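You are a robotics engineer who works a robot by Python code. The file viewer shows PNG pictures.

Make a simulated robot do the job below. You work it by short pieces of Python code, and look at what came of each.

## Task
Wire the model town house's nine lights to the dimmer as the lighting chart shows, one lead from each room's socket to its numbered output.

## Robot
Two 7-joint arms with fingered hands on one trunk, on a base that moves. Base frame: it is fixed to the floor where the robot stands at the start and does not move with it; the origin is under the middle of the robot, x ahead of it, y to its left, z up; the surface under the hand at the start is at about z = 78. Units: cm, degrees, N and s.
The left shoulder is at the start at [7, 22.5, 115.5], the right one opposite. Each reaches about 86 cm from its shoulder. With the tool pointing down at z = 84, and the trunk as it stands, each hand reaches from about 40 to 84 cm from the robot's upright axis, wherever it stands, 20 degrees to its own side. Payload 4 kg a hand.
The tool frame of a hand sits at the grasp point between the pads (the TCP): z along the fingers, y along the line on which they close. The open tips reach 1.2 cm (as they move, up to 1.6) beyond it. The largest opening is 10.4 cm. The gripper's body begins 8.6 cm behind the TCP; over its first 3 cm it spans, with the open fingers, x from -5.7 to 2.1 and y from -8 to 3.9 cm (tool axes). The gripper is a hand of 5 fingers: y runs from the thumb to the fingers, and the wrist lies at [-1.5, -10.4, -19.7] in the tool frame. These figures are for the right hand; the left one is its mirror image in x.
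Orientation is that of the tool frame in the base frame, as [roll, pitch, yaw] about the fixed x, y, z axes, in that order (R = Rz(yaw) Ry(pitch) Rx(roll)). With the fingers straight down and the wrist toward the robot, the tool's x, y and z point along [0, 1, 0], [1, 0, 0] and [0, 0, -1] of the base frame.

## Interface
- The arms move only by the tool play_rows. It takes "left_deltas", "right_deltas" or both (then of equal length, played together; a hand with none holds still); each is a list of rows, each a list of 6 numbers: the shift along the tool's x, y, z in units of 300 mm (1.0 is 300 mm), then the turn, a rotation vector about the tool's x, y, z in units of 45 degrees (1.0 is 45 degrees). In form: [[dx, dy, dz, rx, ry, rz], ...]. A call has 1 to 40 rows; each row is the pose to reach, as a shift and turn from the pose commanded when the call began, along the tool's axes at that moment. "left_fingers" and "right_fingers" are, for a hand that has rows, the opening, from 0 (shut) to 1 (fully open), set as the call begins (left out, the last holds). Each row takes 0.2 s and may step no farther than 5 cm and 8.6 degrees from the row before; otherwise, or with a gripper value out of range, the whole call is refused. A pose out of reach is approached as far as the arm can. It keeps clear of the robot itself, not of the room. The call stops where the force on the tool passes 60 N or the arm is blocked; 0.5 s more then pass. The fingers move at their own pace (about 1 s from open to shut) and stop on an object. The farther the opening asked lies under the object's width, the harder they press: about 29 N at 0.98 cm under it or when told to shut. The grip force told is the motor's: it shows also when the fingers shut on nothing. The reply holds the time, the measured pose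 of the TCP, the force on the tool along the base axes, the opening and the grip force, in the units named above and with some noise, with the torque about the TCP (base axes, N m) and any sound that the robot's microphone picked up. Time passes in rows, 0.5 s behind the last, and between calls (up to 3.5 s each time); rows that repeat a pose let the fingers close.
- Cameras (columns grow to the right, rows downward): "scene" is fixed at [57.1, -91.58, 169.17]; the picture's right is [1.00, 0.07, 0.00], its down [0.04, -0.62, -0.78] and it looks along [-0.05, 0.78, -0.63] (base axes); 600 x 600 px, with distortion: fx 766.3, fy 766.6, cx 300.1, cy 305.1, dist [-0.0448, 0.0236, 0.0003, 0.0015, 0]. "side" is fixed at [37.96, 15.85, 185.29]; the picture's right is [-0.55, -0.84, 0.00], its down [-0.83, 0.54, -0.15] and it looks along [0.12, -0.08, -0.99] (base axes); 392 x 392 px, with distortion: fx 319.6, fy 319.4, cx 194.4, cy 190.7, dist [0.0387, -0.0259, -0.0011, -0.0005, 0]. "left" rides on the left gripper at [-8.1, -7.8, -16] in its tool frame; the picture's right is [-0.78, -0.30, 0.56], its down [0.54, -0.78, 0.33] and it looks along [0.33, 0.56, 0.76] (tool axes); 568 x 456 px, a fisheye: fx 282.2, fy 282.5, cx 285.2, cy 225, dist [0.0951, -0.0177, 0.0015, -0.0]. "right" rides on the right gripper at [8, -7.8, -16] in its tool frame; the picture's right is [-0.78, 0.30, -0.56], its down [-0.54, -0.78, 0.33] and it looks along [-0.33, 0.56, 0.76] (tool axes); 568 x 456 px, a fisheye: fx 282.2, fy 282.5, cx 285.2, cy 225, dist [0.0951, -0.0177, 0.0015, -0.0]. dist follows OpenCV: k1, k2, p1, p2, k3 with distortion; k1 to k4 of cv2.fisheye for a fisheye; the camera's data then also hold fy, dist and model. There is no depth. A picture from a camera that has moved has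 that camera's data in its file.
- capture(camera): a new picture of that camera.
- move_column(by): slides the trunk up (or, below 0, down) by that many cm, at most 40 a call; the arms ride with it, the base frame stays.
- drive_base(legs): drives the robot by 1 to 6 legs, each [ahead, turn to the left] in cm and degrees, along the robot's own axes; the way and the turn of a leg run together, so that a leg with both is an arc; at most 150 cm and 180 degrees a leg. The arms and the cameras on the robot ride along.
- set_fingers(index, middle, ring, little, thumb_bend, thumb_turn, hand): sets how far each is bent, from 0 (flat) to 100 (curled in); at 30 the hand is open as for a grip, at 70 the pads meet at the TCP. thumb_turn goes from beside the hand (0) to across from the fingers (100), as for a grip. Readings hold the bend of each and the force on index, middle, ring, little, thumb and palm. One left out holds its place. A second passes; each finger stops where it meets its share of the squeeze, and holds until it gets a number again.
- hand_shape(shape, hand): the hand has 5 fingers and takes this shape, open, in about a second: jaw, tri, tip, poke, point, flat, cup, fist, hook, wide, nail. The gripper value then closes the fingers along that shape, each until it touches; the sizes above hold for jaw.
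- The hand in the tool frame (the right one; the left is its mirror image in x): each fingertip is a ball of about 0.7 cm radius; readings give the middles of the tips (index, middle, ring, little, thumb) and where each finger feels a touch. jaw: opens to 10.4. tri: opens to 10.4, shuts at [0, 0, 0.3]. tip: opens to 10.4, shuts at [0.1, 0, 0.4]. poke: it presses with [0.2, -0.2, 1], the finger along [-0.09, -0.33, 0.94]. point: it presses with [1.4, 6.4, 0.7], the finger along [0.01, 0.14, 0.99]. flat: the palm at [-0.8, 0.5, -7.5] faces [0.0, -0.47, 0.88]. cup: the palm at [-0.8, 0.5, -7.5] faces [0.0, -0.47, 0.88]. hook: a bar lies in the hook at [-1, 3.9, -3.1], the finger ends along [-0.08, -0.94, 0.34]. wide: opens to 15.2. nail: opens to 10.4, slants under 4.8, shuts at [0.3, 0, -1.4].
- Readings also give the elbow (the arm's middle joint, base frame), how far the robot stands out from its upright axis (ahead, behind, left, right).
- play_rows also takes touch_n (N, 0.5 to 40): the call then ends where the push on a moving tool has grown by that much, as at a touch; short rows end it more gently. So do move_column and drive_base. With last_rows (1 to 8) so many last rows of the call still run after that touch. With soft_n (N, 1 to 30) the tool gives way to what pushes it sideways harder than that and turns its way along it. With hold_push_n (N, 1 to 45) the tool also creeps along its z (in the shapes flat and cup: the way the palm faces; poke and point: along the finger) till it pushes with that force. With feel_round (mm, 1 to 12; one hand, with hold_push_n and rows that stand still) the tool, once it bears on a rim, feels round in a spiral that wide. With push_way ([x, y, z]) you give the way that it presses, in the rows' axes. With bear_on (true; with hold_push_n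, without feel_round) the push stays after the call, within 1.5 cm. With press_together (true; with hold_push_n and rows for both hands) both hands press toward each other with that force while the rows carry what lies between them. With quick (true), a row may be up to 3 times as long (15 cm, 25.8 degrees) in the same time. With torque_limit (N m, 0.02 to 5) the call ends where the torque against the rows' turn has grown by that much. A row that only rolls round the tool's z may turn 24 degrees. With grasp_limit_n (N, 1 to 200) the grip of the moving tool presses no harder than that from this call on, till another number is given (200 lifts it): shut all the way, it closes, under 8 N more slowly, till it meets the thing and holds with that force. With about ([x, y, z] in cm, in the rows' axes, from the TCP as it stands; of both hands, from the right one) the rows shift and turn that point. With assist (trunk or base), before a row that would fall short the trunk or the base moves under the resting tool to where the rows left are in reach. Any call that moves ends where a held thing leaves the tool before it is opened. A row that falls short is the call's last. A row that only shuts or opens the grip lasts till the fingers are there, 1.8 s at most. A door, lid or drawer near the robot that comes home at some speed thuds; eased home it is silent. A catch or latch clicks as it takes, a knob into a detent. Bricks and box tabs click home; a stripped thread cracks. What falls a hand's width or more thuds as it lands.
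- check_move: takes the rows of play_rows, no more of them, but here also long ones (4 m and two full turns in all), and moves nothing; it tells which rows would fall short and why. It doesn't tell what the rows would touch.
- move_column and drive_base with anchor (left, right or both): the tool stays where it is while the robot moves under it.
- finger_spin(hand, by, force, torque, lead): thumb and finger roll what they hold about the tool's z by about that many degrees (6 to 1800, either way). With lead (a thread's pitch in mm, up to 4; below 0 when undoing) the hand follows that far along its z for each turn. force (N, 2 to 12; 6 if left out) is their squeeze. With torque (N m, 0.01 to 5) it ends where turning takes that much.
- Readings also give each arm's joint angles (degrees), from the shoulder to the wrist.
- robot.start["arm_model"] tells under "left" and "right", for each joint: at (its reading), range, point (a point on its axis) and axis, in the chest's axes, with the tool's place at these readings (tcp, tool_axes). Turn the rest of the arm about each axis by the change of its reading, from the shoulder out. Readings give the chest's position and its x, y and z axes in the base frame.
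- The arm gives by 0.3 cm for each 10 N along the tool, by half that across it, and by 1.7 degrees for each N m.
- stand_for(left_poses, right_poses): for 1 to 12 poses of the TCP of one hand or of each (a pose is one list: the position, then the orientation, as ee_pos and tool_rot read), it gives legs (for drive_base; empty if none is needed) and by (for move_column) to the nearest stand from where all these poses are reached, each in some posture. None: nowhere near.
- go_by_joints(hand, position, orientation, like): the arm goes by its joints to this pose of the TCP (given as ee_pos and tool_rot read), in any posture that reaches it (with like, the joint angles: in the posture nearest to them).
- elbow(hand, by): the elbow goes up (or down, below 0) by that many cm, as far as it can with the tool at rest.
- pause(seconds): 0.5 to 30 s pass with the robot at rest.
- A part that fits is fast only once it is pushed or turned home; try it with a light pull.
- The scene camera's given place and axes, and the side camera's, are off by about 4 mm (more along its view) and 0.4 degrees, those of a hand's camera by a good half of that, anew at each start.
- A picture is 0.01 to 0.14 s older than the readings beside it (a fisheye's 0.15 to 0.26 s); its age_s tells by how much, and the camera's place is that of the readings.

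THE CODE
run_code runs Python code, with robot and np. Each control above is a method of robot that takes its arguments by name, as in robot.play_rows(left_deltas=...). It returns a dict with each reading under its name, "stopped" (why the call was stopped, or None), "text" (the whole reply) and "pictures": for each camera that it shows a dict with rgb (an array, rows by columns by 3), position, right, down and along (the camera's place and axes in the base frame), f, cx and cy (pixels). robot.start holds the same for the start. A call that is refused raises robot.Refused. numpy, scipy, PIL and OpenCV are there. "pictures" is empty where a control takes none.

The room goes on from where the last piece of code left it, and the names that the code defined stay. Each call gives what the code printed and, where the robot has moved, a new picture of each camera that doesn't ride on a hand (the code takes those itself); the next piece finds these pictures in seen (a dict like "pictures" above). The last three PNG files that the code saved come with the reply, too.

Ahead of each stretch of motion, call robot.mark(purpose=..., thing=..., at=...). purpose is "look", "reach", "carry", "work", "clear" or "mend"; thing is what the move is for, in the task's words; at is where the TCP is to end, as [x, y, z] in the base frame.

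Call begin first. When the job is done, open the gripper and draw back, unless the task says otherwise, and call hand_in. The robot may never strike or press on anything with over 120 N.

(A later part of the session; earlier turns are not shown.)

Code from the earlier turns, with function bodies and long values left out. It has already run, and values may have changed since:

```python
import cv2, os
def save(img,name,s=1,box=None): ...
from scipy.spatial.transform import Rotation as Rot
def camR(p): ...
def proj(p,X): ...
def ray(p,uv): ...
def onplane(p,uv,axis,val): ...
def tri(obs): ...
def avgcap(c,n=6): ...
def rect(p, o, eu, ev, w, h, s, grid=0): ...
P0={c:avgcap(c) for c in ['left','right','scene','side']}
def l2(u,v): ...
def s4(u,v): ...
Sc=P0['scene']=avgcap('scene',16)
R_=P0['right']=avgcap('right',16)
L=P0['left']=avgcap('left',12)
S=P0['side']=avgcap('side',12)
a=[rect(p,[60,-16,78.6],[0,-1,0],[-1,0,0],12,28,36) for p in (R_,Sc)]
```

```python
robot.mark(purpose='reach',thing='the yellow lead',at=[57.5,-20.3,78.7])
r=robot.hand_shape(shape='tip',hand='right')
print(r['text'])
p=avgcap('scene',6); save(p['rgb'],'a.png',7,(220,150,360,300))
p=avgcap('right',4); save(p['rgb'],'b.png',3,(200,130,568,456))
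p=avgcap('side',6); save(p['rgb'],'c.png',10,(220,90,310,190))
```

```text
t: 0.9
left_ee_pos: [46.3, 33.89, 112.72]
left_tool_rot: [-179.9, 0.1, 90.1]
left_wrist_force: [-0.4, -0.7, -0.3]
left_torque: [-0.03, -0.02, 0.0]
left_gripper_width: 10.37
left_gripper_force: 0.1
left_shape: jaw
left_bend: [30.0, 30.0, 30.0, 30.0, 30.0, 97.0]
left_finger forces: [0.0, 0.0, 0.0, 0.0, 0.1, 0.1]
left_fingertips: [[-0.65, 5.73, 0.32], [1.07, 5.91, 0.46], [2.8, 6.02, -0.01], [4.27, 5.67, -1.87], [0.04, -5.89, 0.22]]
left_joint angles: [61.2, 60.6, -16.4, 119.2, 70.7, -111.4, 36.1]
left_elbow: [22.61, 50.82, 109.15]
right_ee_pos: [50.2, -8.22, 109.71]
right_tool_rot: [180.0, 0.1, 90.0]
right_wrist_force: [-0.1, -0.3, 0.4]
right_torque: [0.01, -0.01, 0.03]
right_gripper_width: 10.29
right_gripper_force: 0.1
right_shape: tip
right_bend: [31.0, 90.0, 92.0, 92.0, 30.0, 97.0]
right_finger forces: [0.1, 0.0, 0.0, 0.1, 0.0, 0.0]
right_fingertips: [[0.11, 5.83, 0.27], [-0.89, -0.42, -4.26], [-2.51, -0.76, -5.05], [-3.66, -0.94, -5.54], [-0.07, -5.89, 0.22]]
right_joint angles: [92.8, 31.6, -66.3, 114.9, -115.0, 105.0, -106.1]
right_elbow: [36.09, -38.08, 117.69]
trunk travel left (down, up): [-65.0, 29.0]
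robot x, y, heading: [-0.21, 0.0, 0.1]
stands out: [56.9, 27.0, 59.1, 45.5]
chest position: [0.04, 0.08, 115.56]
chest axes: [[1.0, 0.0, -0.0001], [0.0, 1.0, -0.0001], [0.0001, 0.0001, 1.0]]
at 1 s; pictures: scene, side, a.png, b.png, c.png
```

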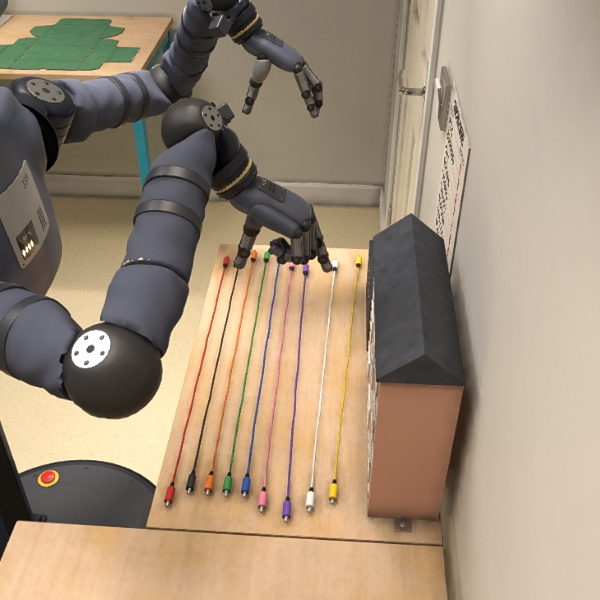

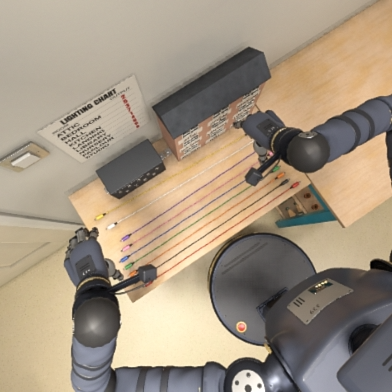

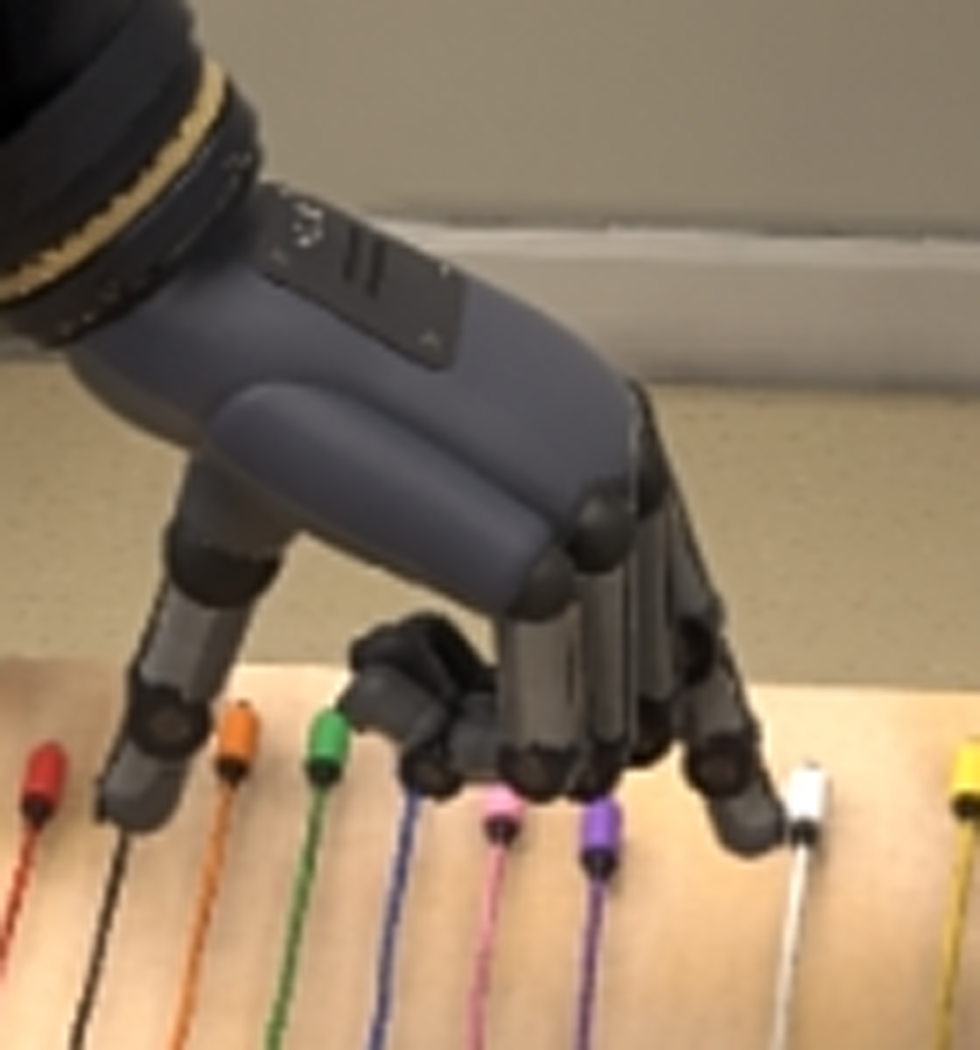

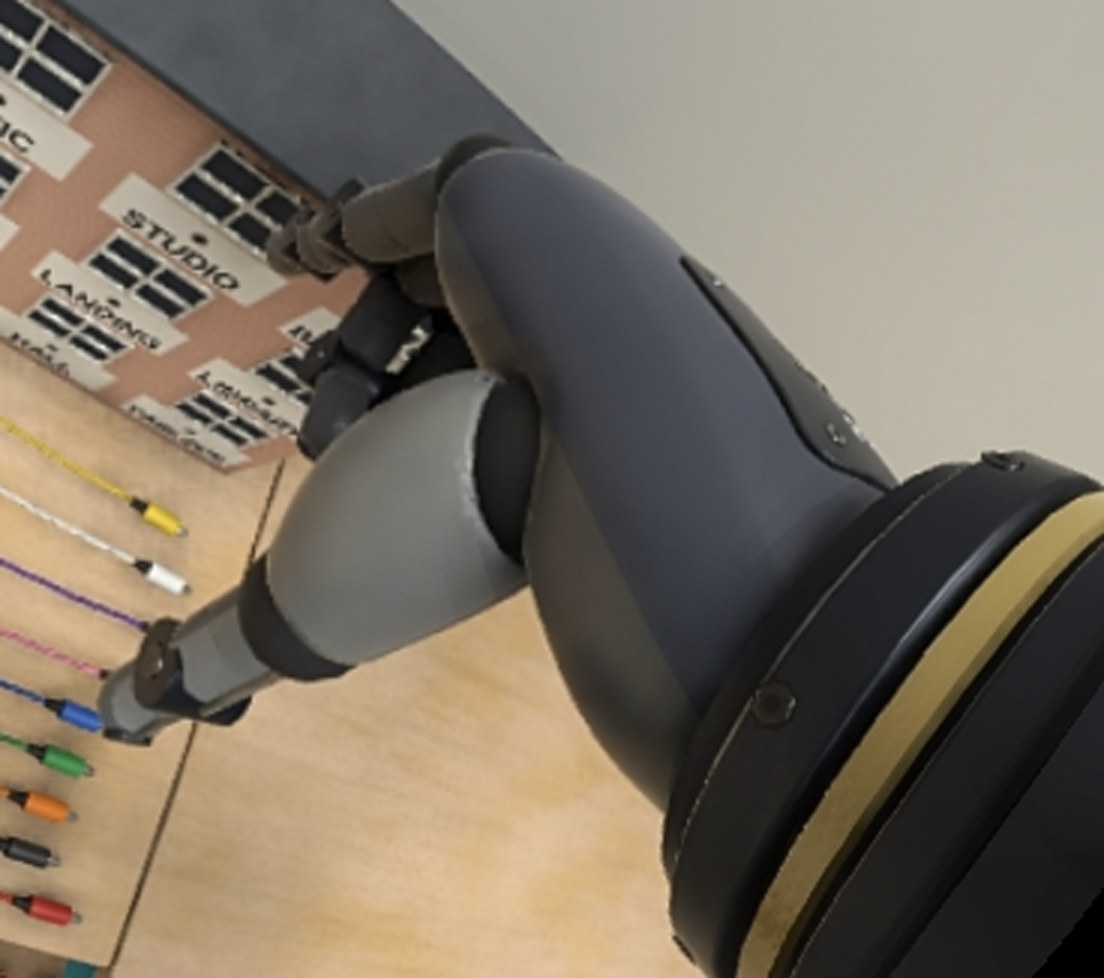

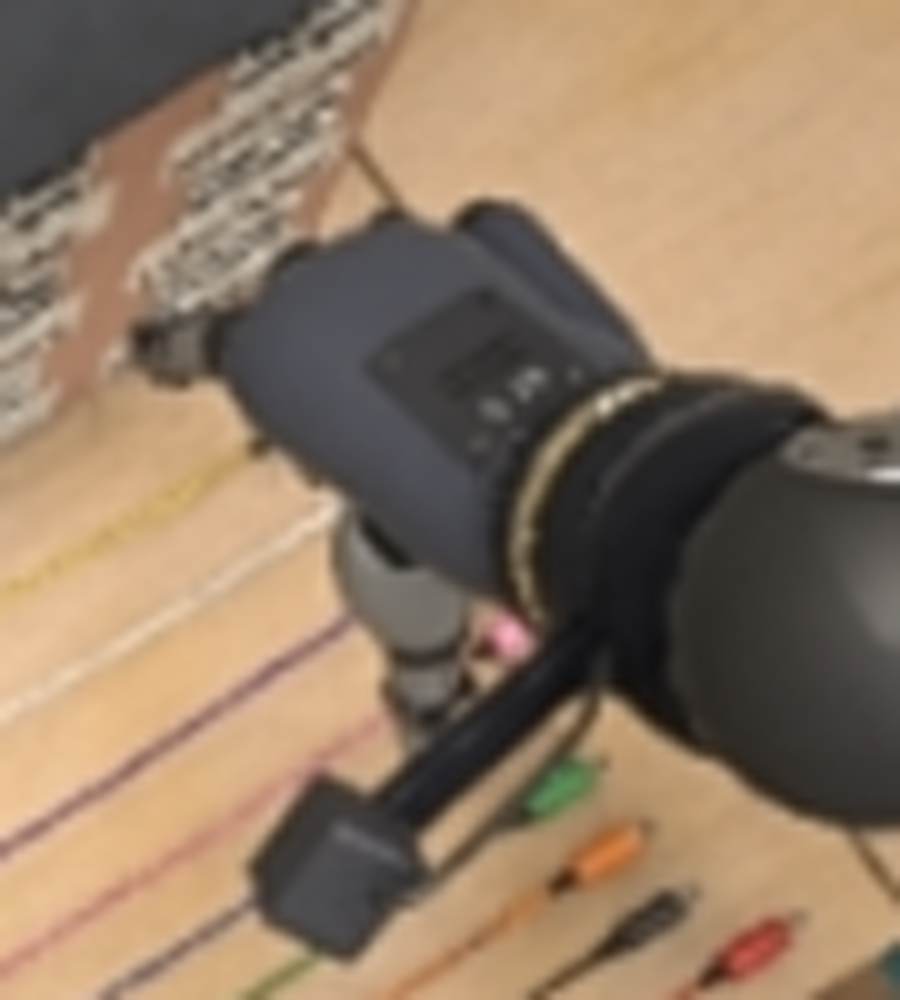

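```python
def RPY(a): return Rot.from_euler('xyz',a,degrees=True).as_matrix()
def pose(r,h): return np.array(r[h+'_ee_pos'],float),RPY(r[h+'_tool_rot'])
last=r
p0,R0=pose(r,'right')
def s7(u,v): return ((u+.5)/7-.5+220,(v+.5)/7-.5+150)
for n,uv,x in [('littletip',(375,705),-3.66),('indextip',(752,822),.11),('thumbtip',(140,800),-.07),('lMCP',(548,585),-5.3),('lPIP',(538,768),-4.9),('lDIP',(430,772),-4.6),('rMCP',(600,520),-3.7),('rPIP',(600,765),-3.4),('mPIP',(648,730),-1.7),('iPIP',(700,650),0),('iDIP',(722,765),-.4),('tIP',(163,720),-.7),('tMCP',(220,565),0)]:
    X=onplane(Sc,s7(*uv),1,p0[1]+x); print(n,np.round(R0.T@(X-p0),2))
# camera block
for n,uv in [('cam top',(375,513)),('cam right',(425,575))]:
    X=onplane(Sc,((uv[0]+.5)/5-.5+150,(uv[1]+.5)/5-.5),1,p0[1]+8); print(n,np.round(R0.T@(X-p0),2))
AM=robot.start['arm_model']
def fk(h,q,full=False):
    m=AM[h]; R=np.eye(3); t=np.zeros(3); pts=[]; axs=[]
    for i in range(7):
        a=np.array(m['axis'][i]); pt=np.array(m['point'][i])
        pts.append(R@pt+t); axs.append(R@a)
        Ri=Rot.from_rotvec(a/np.linalg.norm(a)*np.radians(q[i]-m['at'][i])).as_matrix()
        t=R@(pt-Ri@pt)+t; R=R@Ri
    p=R@np.array(m['tcp'])+t; Rt=R@np.array(m['tool_axes']).T
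    return (p,Rt,np.array(pts),np.array(axs)) if full else (p,Rt)
print(fk('right',r['right_joint angles']),fk('left',r['left_joint angles']))
print(R0)
```

```text
littletip [-3.67 -1.72 -4.18]
indextip [0.11 5.07 0.82]
thumbtip [-0.07 -6.71  0.72]
lMCP [-5.31  1.53 -7.98]
lPIP [-4.91  1.32 -3.8 ]
lDIP [-4.61 -0.66 -3.41]
rMCP [-3.71  2.34 -8.33]
rPIP [-3.4   2.35 -2.86]
mPIP [-1.7   3.14 -2.49]
iPIP [-0.01  4.02 -3.17]
iDIP [-0.4   4.49 -0.84]
tIP [-0.7  -6.07 -1.61]
tMCP [-0.01 -4.95 -4.68]
cam top [  7.97  -8.72 -18.78]
cam right [  7.97  -7.52 -17.11]
(array([50.16912072, -8.27852477, -5.65449501]), array([[ 5.89245858e-04,  9.99999784e-01,  4.06886349e-04],
       [ 9.99999849e-01, -5.89239725e-04, -6.44025492e-05],
       [-6.41227872e-05,  4.06944234e-04, -9.99999940e-01]])) (array([46.23107295, 33.8793486 , -2.64083893]), array([[-1.46224747e-03,  9.99999608e-01,  6.72686912e-04],
       [ 9.99996199e-01,  1.46464803e-03, -2.63513787e-03],
       [-2.63701953e-03,  6.69529139e-04, -9.99996952e-01]]))
[[ 1.66640127e-16  1.00000000e+00  1.22081165e-16]
 [ 9.99998477e-01 -1.66426780e-16 -1.74532837e-03]
 [-1.74532837e-03  1.22298005e-16 -9.99998477e-01]]
at 1 s; pictures: none, as the robot has not moved
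```

```python
UP=np.array([0,0,1.])
def Rplug(h,yaw,th=45,roll=0,pitch=0):
    # yaw: heading of the plug's pin (deg, base). roll>0 raises the thumb/wrist side
    d=np.array([np.cos(np.radians(yaw)),np.sin(np.radians(yaw)),0]); sg=1 if h=='right' else -1
    y=sg*np.cross(UP,d); t=np.radians(th+pitch)
    z=np.sin(t)*d-np.cos(t)*UP
    R=np.stack([np.cross(y,z),y,z],1)
    return Rot.from_rotvec(-sg*d*np.radians(roll)).as_matrix()@R
def eul(R): return Rot.from_matrix(R).as_euler('xyz',degrees=True)
from scipy.optimize import least_squares
def ik(h,p,R,q0,chest,w=0.002):
    lim=np.array(AM[h]['range']); q0=np.clip(np.array(q0,float),lim[:,0]+1,lim[:,1]-1)
    def f(q):
        pp,RR=fk(h,q)
        return np.r_[pp+chest-p,Rot.from_matrix(RR@R.T).as_rotvec()*30,w*(q-q0)]
    s=least_squares(f,q0,bounds=(lim[:,0],lim[:,1]),max_nfev=60)
    e=f(s.x); return s.x,np.linalg.norm(e[:3]),np.degrees(np.linalg.norm(e[3:6])/30)
def delta(pa,Ra,pb,Rb):
    return list(Ra.T@(np.array(pb)-pa)/30)+list(np.degrees(Rot.from_matrix(Ra.T@Rb).as_rotvec())/45)
chest=np.array([0.05,0.08,115.56])
tests={'right':[([57.5,-20.3,78.9],-90),([45,-21,78.9],-90),([34.3,-22.5,78.9],-90),([61.5,1,81.2],0),([61.5,-19.2,81.2],0),([61.5,1,98],0),([61.5,-19.2,98],0)],
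       'left':[([61.5,38.2,78.9],90),([45,38.5,78.9],90),([34.3,36,78.9],90),([61.5,27.6,85],0),([61.5,15.7,81],0)]}
for h in tests:
    pa,Ra=pose(last,h)
    for p,yaw in tests[h]:
        R=Rplug(h,yaw)
        q,e1,e2=ik(h,np.array(p),R,last[h+'_joint angles'],chest)
        c=robot.check_move(**{h+'_deltas':[delta(pa,Ra,p,R)]})
        print(h,p,yaw,np.round(q),round(e1,2),round(e2,1),'elbow',np.round(fk(h,q,True)[2][3]+chest),'\n    ',c['text'])
print(Rplug('right',0,45,20))
```

```text
right [57.5, -20.3, 78.9] -90 [  75.   23. -109.   90. -154.   96. -115.] 0.0 0.0 elbow [ 37. -34. 107.] 
     every row is in reach
right fingertips at the last pose, as now bent (base frame): [[63.3, -20.4, 78.7], [57.1, -18.0, 82.6], [56.7, -18.5, 84.4], [56.6, -19.0, 85.5], [51.6, -20.4, 78.8]]
right [45, -21, 78.9] -90 [  73.   29. -114.  115. -155.  112. -101.] 0.0 0.0 elbow [ 35. -37. 106.] 
     every row is in reach
right fingertips at the last pose, as now bent (base frame): [[50.8, -21.1, 78.7], [44.6, -18.7, 82.6], [44.2, -19.2, 84.4], [44.1, -19.7, 85.5], [39.1, -21.1, 78.8]]
right [34.3, -22.5, 78.9] -90 [  84.   18. -137.  131. -140.  115.  -68.] 0.0 0.0 elbow [ 38. -31. 111.] 
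     every row is in reach
right fingertips at the last pose, as now bent (base frame): [[40.1, -22.6, 78.7], [33.9, -20.2, 82.6], [33.5, -20.7, 84.4], [33.4, -21.2, 85.5], [28.4, -22.6, 78.8]]
right [61.5, 1, 81.2] 0 [  81.   25. -113.   91. -162.   21. -165.] 0.0 0.0 elbow [ 37. -35. 110.] 
     every row is in reach
right fingertips at the last pose, as now bent (base frame): [[61.6, 6.8, 81.0], [59.2, 0.6, 84.9], [59.7, 0.2, 86.7], [60.2, 0.1, 87.8], [61.6, -4.9, 81.2]]
right [61.5, -19.2, 81.2] 0 [  89.   50. -124.   94. -164.   -1. -169.] 0.0 0.0 elbow [ 30. -47. 114.] 
     every row is in reach
right fingertips at the last pose, as now bent (base frame): [[61.6, -13.4, 81.0], [59.2, -19.6, 84.9], [59.7, -20.0, 86.7], [60.2, -20.1, 87.8], [61.6, -25.1, 81.1]]
right [61.5, 1, 98] 0 [ 111.   25. -121.  101. -131.   21. -172.] 0.0 0.0 elbow [ 36. -35. 125.] 
     every row is in reach
right fingertips at the last pose, as now bent (base frame): [[61.6, 6.8, 97.8], [59.2, 0.6, 101.7], [59.7, 0.2, 103.5], [60.2, 0.1, 104.6], [61.6, -4.9, 98.0]]
right [61.5, -19.2, 98] 0 [ 126.   46. -147.  105. -164.   -5. -149.] 0.61 1.7 elbow [ 27. -45. 128.] 
     right hand would fall short: row 1 (row 1: joint 3, 7 at its end (1 is at the shoulder); short by 2.4 cm and 11.0 degrees; another posture of the arm reaches the last pose; with assist the robot looks for a place from which the rows are in reach)
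right fingertips at the last pose, as now bent (base frame): [[61.6, -13.4, 97.8], [59.2, -19.6, 101.7], [59.7, -20.0, 103.5], [60.2, -20.1, 104.6], [61.6, -25.1, 97.9]]
left [61.5, 38.2, 78.9] 90 [ 46.  42. -63.  87.   3. -80.  32.] 0.0 0.0 elbow [26. 43. 98.] 
     every row is in reach
left fingertips at the last pose, as now bent (base frame): [[67.3, 38.0, 78.3], [67.4, 39.3, 79.5], [67.5, 40.2, 81.0], [67.2, 39.9, 83.4], [55.6, 38.4, 78.8]]
left [45, 38.5, 78.9] 90 [ 28.  59. -61. 121.  -3. -93.  44.] 0.0 0.0 elbow [ 16.  50. 100.] 
     every row is in reach
left fingertips at the last pose, as now bent (base frame): [[50.8, 38.3, 78.3], [50.9, 39.6, 79.5], [51.0, 40.5, 81.0], [50.7, 40.2, 83.4], [39.1, 38.7, 78.8]]
left [34.3, 36, 78.9] 90 [  18.   64.  -68.  137.  -13. -104.   53.] 0.0 0.0 elbow [ 13.  51. 100.] 
     left hand would fall short: row 1 (row 1: joint 4 at its end (1 is at the shoulder); short by 17.8 cm and 22.0 degrees; another posture of the arm reaches the last pose; with assist the robot looks for a place from which the rows are in reach)
left fingertips at the last pose, as now bent (base frame): [[40.1, 35.8, 78.3], [40.2, 37.1, 79.4], [40.3, 38.0, 80.9], [39.9, 37.7, 83.3], [28.4, 36.2, 78.8]]
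left [61.5, 27.6, 85] 0 [ 26.  46. -22.  93.  81. -53. -96.] 0.0 0.0 elbow [19. 46. 95.] 
     every row is in reach
left fingertips at the last pose, as now bent (base frame): [[61.2, 21.8, 84.4], [62.5, 21.7, 85.6], [63.4, 21.6, 87.0], [63.1, 21.9, 89.4], [61.6, 33.5, 84.9]]
left [61.5, 15.7, 81] 0 [ 35.  42. -46.  95.  66. -39. -75.] 0.0 0.0 elbow [23. 43. 95.] 
     every row is in reach
left fingertips at the last pose, as now bent (base frame): [[61.2, 9.9, 80.4], [62.5, 9.8, 81.5], [63.4, 9.7, 83.0], [63.1, 10.0, 85.4], [61.6, 21.6, 80.9]]
[[-0.70710678  0.          0.70710678]
 [-0.24184476  0.93969262 -0.24184476]
 [-0.66446302 -0.34202014 -0.66446302]]
at 1 s; pictures: scene, side
```

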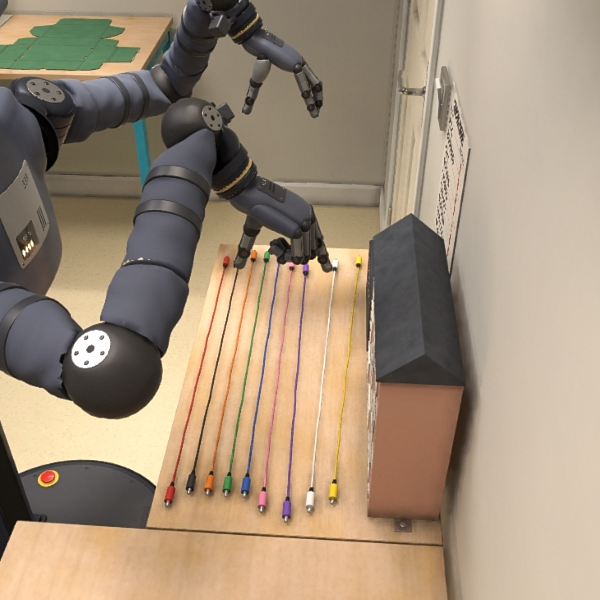

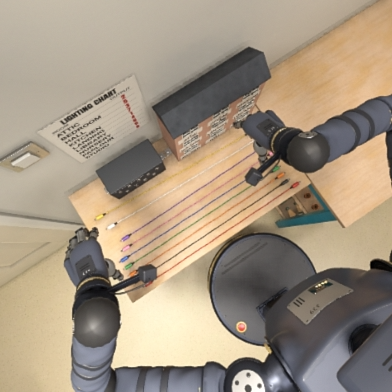

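```python
def ikc(h,p,R,q0,chest):
    lim=np.array(AM[h]['range']); mid=lim.mean(1); half=(lim[:,1]-lim[:,0])/2
    def f(q):
        pp,RR=fk(h,q)
        return np.r_[pp+chest-p,Rot.from_matrix(RR@R.T).as_rotvec()*30,0.3*((q-mid)/half)**3]
    s=least_squares(f,np.clip(q0,lim[:,0]+1,lim[:,1]-1),bounds=(lim[:,0],lim[:,1]),max_nfev=60)
    e=f(s.x); return s.x,np.linalg.norm(e[:6]),np.min(np.minimum(s.x-lim[:,0],lim[:,1]-s.x))
for dx,dz in [(0,0),(0,8),(-8,0)]:
    ch=chest+[dx,0,dz]; print(dx,dz)
    for h in tests:
        for p,yaw in tests[h]+[([36,-15 if h=='right' else 33,95],-80 if h=='right' else 80)]:
            q,e,m=ikc(h,np.array(p),Rplug(h,yaw),[46,42,-63,87,23,-80,32 if yaw else -60],ch)
            print('  ',h,p,yaw,np.round(q),round(e,2),'margin',round(m),'elbow',np.round(fk(h,q,True)[2][3]+ch))
```

```text
0 0
   right [57.5, -20.3, 78.9] -90 [ 66.  25. -97.  90.  17. -99.  57.] 0.0 margin 16 elbow [ 35. -35. 103.]
   right [45, -21, 78.9] -90 [  4.   6. -33. 115. -47. -95.   5.] 0.01 margin 20 elbow [ 11. -25.  83.]
   right [34.3, -22.5, 78.9] -90 [-19.   3. -30. 131. -59. -87.   1.] 0.0 margin 13 elbow [ -2. -23.  84.]
   right [61.5, 1, 81.2] 0 [ 46.  24. -63.  91.  39. -40. -45.] 0.0 margin 47 elbow [ 30. -34.  95.]
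   right [61.5, -19.2, 81.2] 0 [ 35.  47. -46.  94.  74. -37. -81.] 0.0 margin 50 elbow [ 22. -45.  97.]
   right [61.5, 1, 98] 0 [ 69.  28. -68. 101.  53. -53. -34.] 0.0 margin 43 elbow [ 35. -36. 106.]
   right [61.5, -19.2, 98] 0 [ 55.  53. -48. 105.  79. -51. -66.] 0.0 margin 39 elbow [ 25. -48. 105.]
   right [36, -15, 95] -80 [ 124.    1. -127.  141.   73.  -96.  109.] 0.01 margin 3 elbow [ 35. -21. 133.]
   left [61.5, 38.2, 78.9] 90 [ 33.  34. -40.  87.  -8. -79.  18.] 0.0 margin 36 elbow [24. 40. 93.]
   left [45, 38.5, 78.9] 90 [  5.  46. -31. 121. -14. -90.  24.] 0.01 margin 23 elbow [11. 46. 92.]
   left [34.3, 36, 78.9] 90 [-11.  50. -33. 137. -24. -97.  32.] 0.01 margin 7 elbow [ 4. 47. 94.]
   left [61.5, 27.6, 85] 0 [ 28.  49. -27.  93.  84. -50. -95.] 0.0 margin 51 elbow [19. 47. 97.]
   left [61.5, 15.7, 81] 0 [ 38.  44. -52.  95.  67. -36. -73.] 0.0 margin 49 elbow [23. 44. 97.]
   left [36, 33, 95] 80 [ 105.   58. -124.  144.   35. -104.   64.] 5.5 margin 0 elbow [ 26.  50. 119.]
0 8
   right [57.5, -20.3, 78.9] -90 [ 28.  11. -47.  79. -28. -86.  28.] 0.01 margin 29 elbow [ 23. -27.  95.]
   right [45, -21, 78.9] -90 [  4.  12. -39. 103. -43. -90.  21.] 0.0 margin 25 elbow [ 11. -28.  91.]
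   right [34.3, -22.5, 78.9] -90 [-17.  12. -35. 118. -55. -86.  20.] 0.0 margin 26 elbow [ -1. -28.  92.]
   right [61.5, 1, 81.2] 0 [ 40.  21. -64.  81.  38. -30. -51.] 0.0 margin 44 elbow [ 28. -32. 100.]
   right [61.5, -19.2, 81.2] 0 [ 29.  40. -45.  84.  78. -32. -96.] 0.0 margin 60 elbow [ 21. -43. 101.]
   right [61.5, 1, 98] 0 [ 56.  27. -64.  99.  45. -49. -39.] 0.0 margin 45 elbow [ 33. -36. 108.]
   right [61.5, -19.2, 98] 0 [ 45.  51. -47. 102.  75. -44. -71.] 0.0 margin 42 elbow [ 23. -47. 109.]
   right [36, -15, 95] -80 [ 107.   -1. -134.  135.   61. -103.  115.] 0.01 margin 9 elbow [ 39. -20. 132.]
   left [61.5, 38.2, 78.9] 90 [ 30.  30. -43.  75. -14. -70.  25.] 0.0 margin 45 elbow [23. 38. 99.]
   left [45, 38.5, 78.9] 90 [ 10.  48. -46. 109. -17. -83.  38.] 0.01 margin 32 elbow [ 12.  46. 101.]
   left [34.3, 36, 78.9] 90 [-14.  45. -36. 123. -31. -87.  38.] 0.01 margin 21 elbow [  3.  45. 100.]
   left [61.5, 27.6, 85] 0 [  22.   41.  -24.   84.   84.  -47. -107.] 0.0 margin 60 elbow [ 18.  44. 101.]
   left [61.5, 15.7, 81] 0 [ 34.  40. -55.  85.  72. -27. -85.] 0.0 margin 59 elbow [ 23.  42. 102.]
   left [36, 33, 95] 80 [  10.   56.  -45.  144.  -11. -105.   28.] 2.16 margin 0 elbow [ 12.  49. 105.]
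-8 0
   right [57.5, -20.3, 78.9] -90 [ 47.  12. -56.  70. -12. -89.  27.] 0.0 margin 26 elbow [ 24. -28.  94.]
   right [45, -21, 78.9] -90 [  72.   28. -107.  101.   23. -102.   67.] 0.0 margin 13 elbow [ 27. -36. 106.]
   right [34.3, -22.5, 78.9] -90 [ -5.   2. -27. 120. -51. -89.  -1.] 0.0 margin 24 elbow [ -2. -23.  83.]
   right [61.5, 1, 81.2] 0 [ 55.  17. -66.  70.  57. -33. -61.] 0.0 margin 40 elbow [ 26. -31.  98.]
   right [61.5, -19.2, 81.2] 0 [ 43.  34. -41.  73.  79. -44. -96.] 0.0 margin 57 elbow [ 19. -40.  96.]
   right [61.5, 1, 98] 0 [ 72.  21. -66.  81.  62. -48. -50.] 0.0 margin 44 elbow [ 29. -33. 106.]
   right [61.5, -19.2, 98] 0 [ 61.  42. -48.  84.  82. -54. -78.] 0.0 margin 60 elbow [ 22. -43. 104.]
   right [36, -15, 95] -80 [ 118.   11. -127.  129.   63.  -96.   91.] 0.0 margin 15 elbow [ 28. -27. 130.]
   left [61.5, 38.2, 78.9] 90 [ 46.  26. -46.  64.  -6. -70.  17.] 0.0 margin 45 elbow [22. 36. 96.]
   left [45, 38.5, 78.9] 90 [ 23.  44. -42. 106.  -7. -87.  25.] 0.0 margin 28 elbow [10. 45. 94.]
   left [34.3, 36, 78.9] 90 [  9.  50. -43. 125. -14. -97.  32.] 0.01 margin 18 elbow [ 4. 47. 94.]
   left [61.5, 27.6, 85] 0 [  42.   38.  -30.   72.   85.  -55. -105.] 0.0 margin 60 elbow [18. 42. 97.]
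   left [61.5, 15.7, 81] 0 [ 45.  32. -47.  74.  76. -41. -90.] 0.0 margin 55 elbow [20. 39. 96.]
   left [36, 33, 95] 80 [  84.   65.  -97.  141.   26. -103.   48.] 0.01 margin 3 elbow [ 15.  52. 114.]
at 1 s; pictures: none, as the robot has not moved
```

```python
robot.mark(purpose='reach',thing='the yellow lead',at=[61.3,38.2,78.9])
VIEWS=[]
def keep(p,c,r,tag):
    p=dict(p); p['cam']=c; p['tag']=tag
    if c in ('left','right'): p['tp'],p['tR']=pose(r,c); p['tips']=np.array(r[c+'_fingertips'])
    VIEWS.append(p); return p
for c in P0: keep(P0[c],c,last,'start')
r=robot.hand_shape(shape='tip',hand='left')
r=robot.move_column(by=12); last=r
print(r['text'])
A={c:keep(avgcap(c,8),c,last,'up') for c in ('left','right')}
a=[rect(A[c],[74.6,34,122],[0,-1,0],[0,0,-1],28,32,16) for c in A]
save(np.hstack(a),'chart.png')
```

```text
t: 3.9
left_ee_pos: [46.31, 33.96, 124.65]
left_tool_rot: [-179.9, 0.1, 90.1]
left_wrist_force: [0.9, -0.8, 0.0]
left_torque: [0.01, 0.03, 0.0]
left_gripper_width: 10.38
left_gripper_force: 0.1
left_shape: tip
left_bend: [30.0, 93.0, 95.0, 96.0, 30.0, 97.0]
left_finger forces: [0.1, 0.0, 0.0, 0.0, 0.0, 0.0]
left_fingertips: [[-0.12, 5.8, 0.19], [0.91, -0.43, -4.76], [2.52, -0.81, -5.49], [3.6, -0.82, -6.12], [0.05, -6.03, 0.19]]
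left_joint angles: [61.2, 60.6, -16.4, 119.2, 70.7, -111.5, 36.0]
left_elbow: [22.32, 50.97, 121.28]
right_ee_pos: [50.36, -8.24, 121.77]
right_tool_rot: [180.0, 0.1, 90.0]
right_wrist_force: [-0.3, -0.5, -0.3]
right_torque: [0.03, 0.0, 0.01]
right_gripper_width: 10.39
right_gripper_force: 0.0
right_shape: tip
right_bend: [30.0, 93.0, 95.0, 96.0, 30.0, 97.0]
right_finger forces: [0.0, 0.0, 0.0, 0.0, 0.0, 0.0]
right_fingertips: [[0.16, 5.8, 0.18], [-0.93, -0.41, -4.7], [-2.49, -0.76, -5.48], [-3.57, -0.71, -6.12], [0.05, -6.0, 0.19]]
right_joint angles: [92.9, 31.6, -66.4, 114.8, -114.9, 104.9, -106.1]
right_elbow: [36.23, -38.11, 129.83]
trunk travel left (down, up): [-77.0, 17.0]
robot x, y, heading: [-0.21, 0.0, 0.1]
stands out: [57.0, 27.0, 59.1, 45.5]
chest position: [0.11, -0.0, 127.36]
chest axes: [[1.0, 0.0, -0.0006], [0.0, 1.0, -0.0001], [0.0006, 0.0001, 1.0]]
at 4 s; pictures: scene, side, chart.png
```

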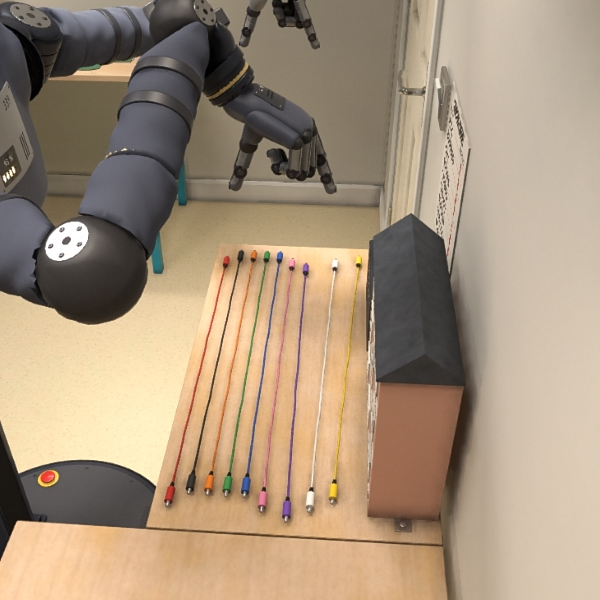

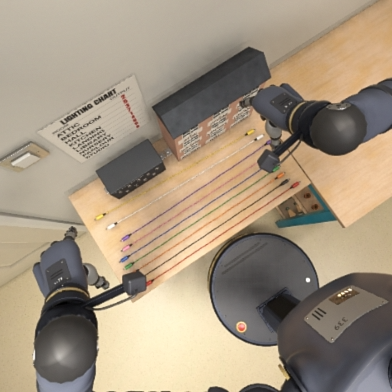

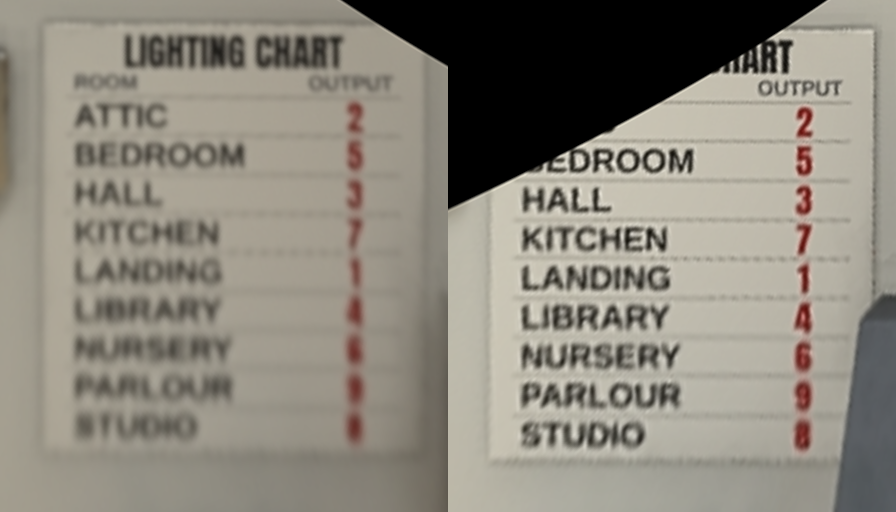

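```python
for c in ('scene','side'): A[c]=keep(avgcap(c,12),c,last,'up')
a=[rect(p,[66,44,78.55],[0,-1,0],[-1,0,0],72,35,16) for p in (A['side'],A['scene'])]
save(np.vstack(a),'top.png')
chest=np.array(last['chest position'])
# hand model: spheres in the right tool frame (x,y,z,r)
def handpts(h,w=2.0):
    k=w/2
    H=[(0.1,.7+k,.4,.7),(0.2,1.9+k*.8,-1,.75),(0.4,3.1+k*.5,-3.2,.85),(0.8,3.1+k*.25,-5.5,.9),(1.2,2.9,-7.9,1.15),
       (0,-.8-k,.3,.75),(0,-1.9-k*.8,-1.8,.85),(.2,-3-k*.4,-5,1.1),(.4,-3.3,-7.5,1.7),
       (-1.1,3.7,-3,.85),(-2.8,3.1,-3.4,.85),(-4.3,2.1,-4.4,.85),(-4,.1,-4,.75),(-2.6,.6,-3.3,.75),(-1,1,-2.7,.75),
       (-4.8,2.3,-8.5,1.1),(-2.9,3,-8.5,1.1),(-.9,3.2,-8.3,1.1),(.9,.8,-9.5,1.4),(-4.3,0,-10,1.5),(.5,-1.5,-11,1.7),(-3.8,-2.3,-11.5,1.7),
       (-1.5,-4.8,-12.3,3.9),(-1.5,-7.5,-15.8,4),(-1.5,-10.4,-19.7,5.2),(8.5,-8.6,-17.1,2.4),(4.5,-8,-16.5,1.2)]
    H=np.array(H)
    if h=='left': H[:,0]*=-1
    return H
def sdbox(P,lo,hi):
    d=np.maximum(np.array(lo)-P,P-np.array(hi)); return np.linalg.norm(np.maximum(d,0),axis=-1)+np.minimum(d.max(-1),0)
BOX={'dimmer':([63,11.1,70],[71.6,29.8,89.5]),'house':([63,-24.1,70],[73,6,104.5]),'roof':([62.4,-24.7,104.3],[74,6.6,109.5]),'wall':([74.5,-200,0],[90,200,300]),'table':([32,-100,70],[75,43.6,78])}
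def clear(h,p,R,w=2.0,skip=()):
    H=handpts(h,w); P=p+H[:,:3]@R.T; out={}
    for n,(lo,hi) in BOX.items():
        d=sdbox(P,lo,hi)-H[:,3]
        for i in skip: d[i]=99
        out[n]=(round(float(d.min()),2),int(d.argmin()))
    return out
for tgt in ([50,-20,96],[54,-20.3,88]):
    q1,e,m=ikc('right',np.array(tgt),Rplug('right',-90),[28,15,-50,85,-28,-86,28],chest); print(tgt,np.round(q1),e,m)
    q0=np.array(last['right_joint angles'])
    for s in np.linspace(0,1,11):
        p,R=fk('right',q0+(q1-q0)*s); print('  ',np.round(p+chest),clear('right',p+chest,R,10))
for yaw,th,x in [(86,45,61.6),(80,43,61.1),(75,43,61.1),(80,40,61.1)]:
    print(yaw,th,clear('left',np.array([x,38.2,79]),Rplug('left',yaw,th),2.5,skip=(0,5)))
print(clear('right',np.array([57.6,-20.3,79]),Rplug('right',-94,45),2.5,skip=(0,5)))
for th in (40,43,45,50): print(th,clear('right',np.array([61.5,1,81.2]),Rplug('right',0,th),1.1,skip=(0,5)))
```

```text
[50, -20, 96] [ 12.  -3. -27. 111. -48. -96.  -6.] 0.0028340618273064184 19.394953210109307
   [ 50.  -8. 122.] {'dimmer': (37.14, 0), 'house': (17.51, 0), 'roof': (12.73, 0), 'wall': (17.55, 1), 'table': (42.61, 0)}
   [ 47.   3. 121.] {'dimmer': (31.94, 0), 'house': (17.61, 0), 'roof': (13.35, 0), 'wall': (20.48, 2), 'table': (40.9, 0)}
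   [ 43.  11. 124.] {'dimmer': (35.6, 0), 'house': (23.48, 15), 'roof': (19.29, 15), 'wall': (24.35, 17), 'table': (43.56, 11)}
   [ 40.  15. 131.] {'dimmer': (39.48, 15), 'house': (26.89, 15), 'roof': (22.84, 15), 'wall': (26.48, 4), 'table': (46.58, 15)}
   [ 41.  14. 139.] {'dimmer': (43.63, 15), 'house': (28.27, 24), 'roof': (24.13, 24), 'wall': (23.7, 25), 'table': (47.35, 24)}
   [ 46.   9. 144.] {'dimmer': (41.57, 24), 'house': (25.98, 24), 'roof': (22.02, 24), 'wall': (20.81, 25), 'table': (44.48, 24)}
   [ 53.   1. 143.] {'dimmer': (39.11, 24), 'house': (20.38, 25), 'roof': (15.78, 25), 'wall': (18.51, 0), 'table': (41.49, 24)}
   [ 59.  -7. 136.] {'dimmer': (32.85, 25), 'house': (14.61, 25), 'roof': (10.99, 25), 'wall': (11.7, 0), 'table': (36.2, 25)}
   [ 62. -14. 124.] {'dimmer': (28.21, 25), 'house': (13.46, 25), 'roof': (11.88, 25), 'wall': (8.01, 0), 'table': (29.61, 25)}
   [ 59. -19. 109.] {'dimmer': (26.05, 25), 'house': (5.26, 0), 'roof': (0.26, 0), 'wall': (9.88, 0), 'table': (24.93, 25)}
   [ 50. -20.  96.] {'dimmer': (25.77, 25), 'house': (6.35, 1), 'roof': (8.27, 17), 'wall': (17.85, 1), 'table': (16.95, 0)}
[54, -20.3, 88] [ 16.   3. -31.  95. -42. -88.   9.] 0.0018350596138344197 26.240322230943367
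   [ 50.  -8. 122.] {'dimmer': (37.14, 0), 'house': (17.51, 0), 'roof': (12.73, 0), 'wall': (17.55, 1), 'table': (42.61, 0)}
   [ 48.   2. 120.] {'dimmer': (31.56, 0), 'house': (16.74, 0), 'roof': (12.37, 0), 'wall': (19.41, 2), 'table': (40.53, 0)}
   [ 45.  10. 123.] {'dimmer': (33.37, 0), 'house': (20.75, 1), 'roof': (16.4, 1), 'wall': (21.81, 2), 'table': (42.5, 0)}
   [ 45.  14. 129.] {'dimmer': (36.55, 15), 'house': (23.29, 15), 'roof': (19.13, 16), 'wall': (22.44, 4), 'table': (44.57, 15)}
   [ 47.  14. 135.] {'dimmer': (38.96, 15), 'house': (25.03, 24), 'roof': (20.7, 24), 'wall': (18.41, 25), 'table': (46.11, 24)}
   [ 53.  10. 139.] {'dimmer': (38.5, 24), 'house': (21.52, 24), 'roof': (17.36, 24), 'wall': (15.52, 25), 'table': (42.36, 24)}
   [ 60.   3. 137.] {'dimmer': (34.24, 25), 'house': (13.68, 25), 'roof': (8.88, 25), 'wall': (11.3, 0), 'table': (38.31, 24)}
   [ 66.  -6. 128.] {'dimmer': (27.37, 25), 'house': (7.55, 25), 'roof': (4.82, 25), 'wall': (4.86, 0), 'table': (30.41, 25)}
   [ 68. -13. 116.] {'dimmer': (22.5, 25), 'house': (7.91, 8), 'roof': (3.0, 8), 'wall': (1.94, 0), 'table': (23.35, 25)}
   [ 64. -18. 101.] {'dimmer': (20.23, 25), 'house': (-3.01, 0), 'roof': (-2.2, 10), 'wall': (4.8, 0), 'table': (18.04, 25)}
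   [ 54. -20.  88.] {'dimmer': (20.13, 25), 'house': (2.35, 1), 'roof': (8.11, 15), 'wall': (13.85, 1), 'table': (8.95, 0)}
86 45 {'dimmer': (0.1, 18), 'house': (16.14, 25), 'roof': (19.94, 24), 'wall': (8.45, 9), 'table': (0.82, 1)}
80 43 {'dimmer': (0.58, 4), 'house': (18.58, 25), 'roof': (21.94, 24), 'wall': (9.12, 9), 'table': (0.84, 1)}
75 43 {'dimmer': (0.6, 4), 'house': (20.28, 25), 'roof': (23.25, 24), 'wall': (9.3, 9), 'table': (0.84, 1)}
80 40 {'dimmer': (0.84, 4), 'house': (18.83, 25), 'roof': (22.29, 24), 'wall': (9.09, 9), 'table': (0.89, 1)}
{'dimmer': (15.6, 25), 'house': (0.66, 2), 'roof': (12.41, 24), 'wall': (12.16, 2), 'table': (0.82, 1)}
40 {'dimmer': (6.05, 9), 'house': (0.18, 11), 'roof': (9.07, 24), 'wall': (11.68, 11), 'table': (3.09, 1)}
43 {'dimmer': (6.11, 9), 'house': (0.51, 11), 'roof': (10.1, 24), 'wall': (12.01, 11), 'table': (3.04, 1)}
45 {'dimmer': (6.15, 9), 'house': (0.72, 11), 'roof': (10.78, 24), 'wall': (12.22, 11), 'table': (3.02, 1)}
50 {'dimmer': (6.26, 9), 'house': (1.24, 12), 'roof': (12.47, 24), 'wall': (12.74, 12), 'table': (2.94, 1)}
at 4 s; pictures: top.png
```

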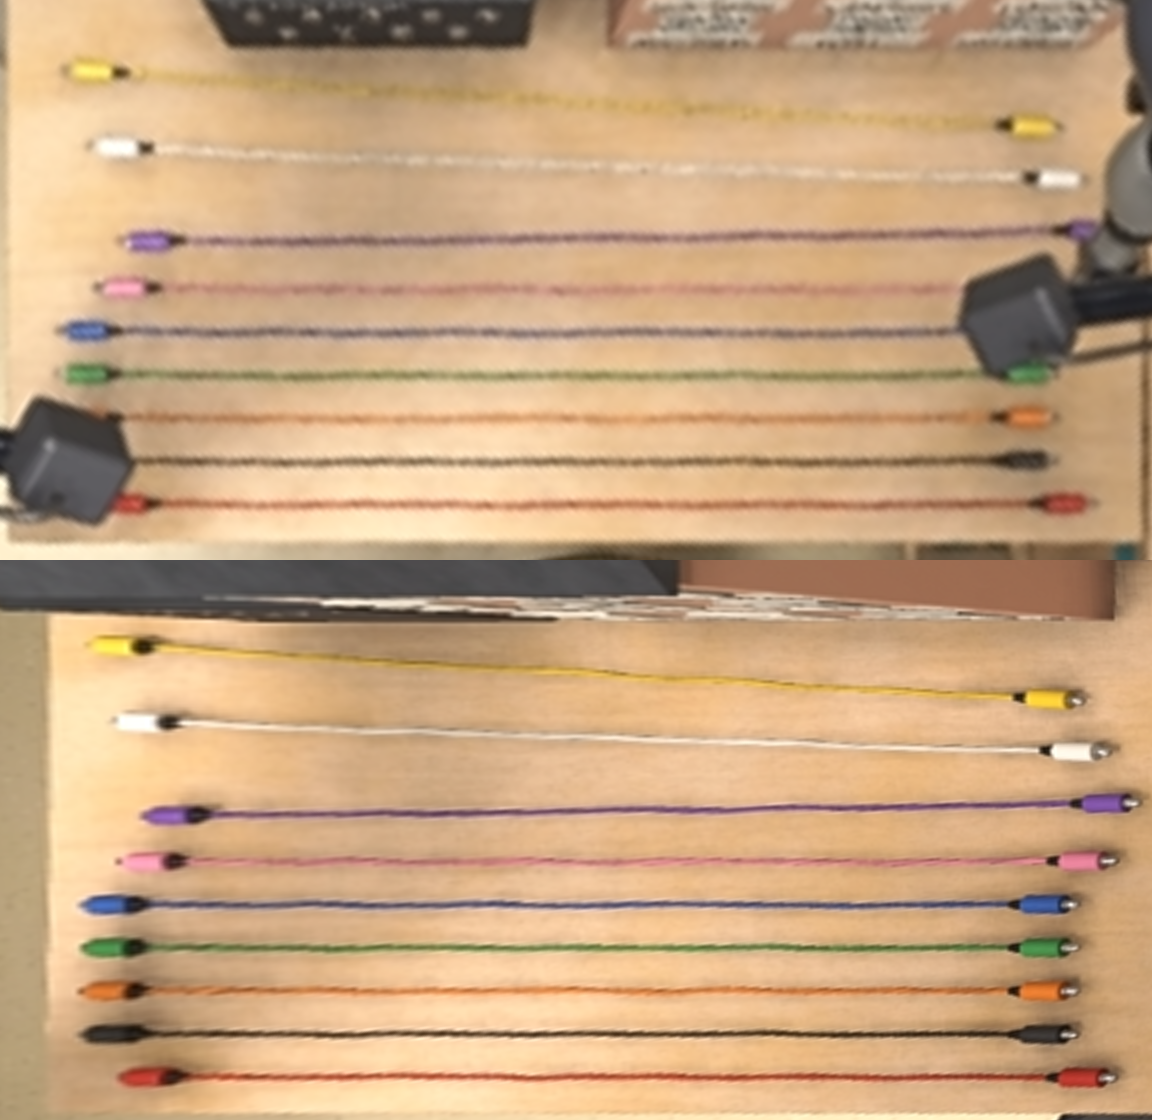

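```python
q0=np.array(last['right_joint angles'])
for tgt,yaw,th,qq in [([48,-20,104],-90,30,[80,30,-90,110,30,-100,50]),([48,-20,108],-70,30,[80,30,-90,110,30,-100,50]),([48,-20,104],-60,45,[60,30,-70,110,30,-80,20]),([46,-20,104],-75,45,[70,30,-90,110,30,-100,50]),([46,-20,110],-45,45,[70,30,-70,110,30,-80,20])]:
    q1,e1,e2=ik('right',np.array(tgt),Rplug('right',yaw,th),qq,chest); print(tgt,yaw,th,np.round(q1),round(e1,2))
    path=[fk('right',q0+(q1-q0)*s) for s in np.linspace(0,1,21)]
    print('   min clear',min(min(v[0] for v in clear('right',p+chest,R,10).values()) for p,R in path),'len',round(sum(np.linalg.norm(path[i+1][0]-path[i][0]) for i in range(20))))
    print('   ',[list(np.round(p+chest).astype(int)) for p,R in path[::3]])
```

```text
[48, -20, 104] -90 30 [  76.   40.  -86.  126.   35. -112.   65.] 0.0
   min clear 1.43 len 98
    [[np.int64(50), np.int64(-8), np.int64(122)], [np.int64(43), np.int64(5), np.int64(122)], [np.int64(38), np.int64(12), np.int64(130)], [np.int64(43), np.int64(11), np.int64(138)], [np.int64(54), np.int64(6), np.int64(136)], [np.int64(60), np.int64(-3), np.int64(124)], [np.int64(56), np.int64(-13), np.int64(110)]]
[48, -20, 108] -70 30 [ 82.  49. -84. 133.  39. -98.  49.] 0.0
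   min clear 5.38 len 93
    [[np.int64(50), np.int64(-8), np.int64(122)], [np.int64(42), np.int64(3), np.int64(122)], [np.int64(36), np.int64(10), np.int64(129)], [np.int64(39), np.int64(10), np.int64(138)], [np.int64(49), np.int64(5), np.int64(139)], [np.int64(57), np.int64(-3), np.int64(129)], [np.int64(55), np.int64(-13), np.int64(115)]]
[48, -20, 104] -60 45 [  57.   45.  -75.  135.   11. -102.   28.] 0.0
   min clear 4.71 len 93
    [[np.int64(50), np.int64(-8), np.int64(122)], [np.int64(43), np.int64(4), np.int64(120)], [np.int64(37), np.int64(10), np.int64(127)], [np.int64(39), np.int64(10), np.int64(136)], [np.int64(48), np.int64(4), np.int64(137)], [np.int64(56), np.int64(-4), np.int64(127)], [np.int64(55), np.int64(-14), np.int64(112)]]
[46, -20, 104] -75 45 [  78.   38.  -97.  132.   25. -115.   55.] 0.0
   min clear 4.43 len 95
    [[np.int64(50), np.int64(-8), np.int64(122)], [np.int64(42), np.int64(5), np.int64(121)], [np.int64(36), np.int64(12), np.int64(128)], [np.int64(39), np.int64(13), np.int64(135)], [np.int64(49), np.int64(8), np.int64(134)], [np.int64(56), np.int64(0), np.int64(123)], [np.int64(53), np.int64(-12), np.int64(109)]]
[46, -20, 110] -45 45 [ 70.  55. -75. 144.  27. -91.  21.] 0.58
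   min clear 9.43 len 89
    [[np.int64(50), np.int64(-8), np.int64(122)], [np.int64(42), np.int64(2), np.int64(121)], [np.int64(35), np.int64(8), np.int64(128)], [np.int64(36), np.int64(8), np.int64(137)], [np.int64(44), np.int64(3), np.int64(140)], [np.int64(52), np.int64(-4), np.int64(132)], [np.int64(52), np.int64(-13), np.int64(118)]]
at 4 s; pictures: none, as the robot has not moved
```

```python
tgt=np.array([47.,-24,108]); Rt=Rplug('right',-68,32)
q1,e1,e2=ik('right',tgt,Rt,[70,45,-75,130,25,-98,35],chest); print(np.round(q1),e1)
path=[fk('right',q0+(q1-q0)*s) for s in np.linspace(0,1,21)]
mc=min(min(v[0] for v in clear('right',p+chest,R,10).values()) for p,R in path); print(mc)
if mc>5 and e1<0.05:
    robot.mark(purpose='reach',thing='the yellow lead',at=list(tgt))
    r=robot.go_by_joints(hand='right',position=list(tgt),orientation=list(eul(Rt)),like=list(q1)); last=r
    print(r['text']); print(eul(Rt))
```

```text
[ 68.  56. -71. 137.  35. -97.  38.] 0.00017555435982102895
6.16
t: 9.0
left_ee_pos: [46.15, 34.08, 124.73]
left_tool_rot: [-179.9, 0.1, 90.1]
left_wrist_force: [0.7, -0.2, -0.1]
left_torque: [-0.06, 0.02, -0.04]
left_gripper_width: 10.38
left_gripper_force: 0.0
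left_shape: tip
left_bend: [30.0, 93.0, 95.0, 96.0, 30.0, 97.0]
left_finger forces: [0.0, 0.1, 0.1, 0.1, 0.0, 0.0]
left_fingertips: [[-0.12, 5.8, 0.19], [0.91, -0.43, -4.76], [2.52, -0.81, -5.49], [3.6, -0.82, -6.12], [0.05, -6.03, 0.19]]
left_joint angles: [61.8, 60.8, -17.0, 119.0, 71.0, -111.4, 36.1]
left_elbow: [22.42, 50.96, 121.5]
right_ee_pos: [47.13, -24.06, 108.03]
right_tool_rot: [179.9, 32.0, 111.9]
right_wrist_force: [-0.3, -0.1, -0.2]
right_torque: [0.0, 0.01, -0.02]
right_gripper_width: 10.4
right_gripper_force: 0.0
right_shape: tip
right_bend: [30.0, 93.0, 95.0, 96.0, 30.0, 97.0]
right_finger forces: [0.0, 0.0, 0.0, 0.0, 0.0, 0.0]
right_fingertips: [[-0.03, 5.79, 0.16], [-0.93, -0.41, -4.7], [-2.49, -0.76, -5.48], [-3.57, -0.71, -6.12], [0.05, -6.0, 0.19]]
right_joint angles: [65.7, 55.9, -67.4, 137.2, 34.3, -98.2, 36.5]
right_elbow: [25.64, -48.8, 119.91]
trunk travel left (down, up): [-77.0, 17.0]
robot x, y, heading: [-0.21, 0.0, 0.1]
stands out: [53.6, 27.0, 59.1, 55.9]
chest position: [0.04, 0.06, 127.38]
chest axes: [[1.0, 0.0, -0.0002], [0.0, 1.0, -0.0001], [0.0002, 0.0001, 1.0]]
[180.  32. 112.]
at 9 s; pictures: scene, side
```

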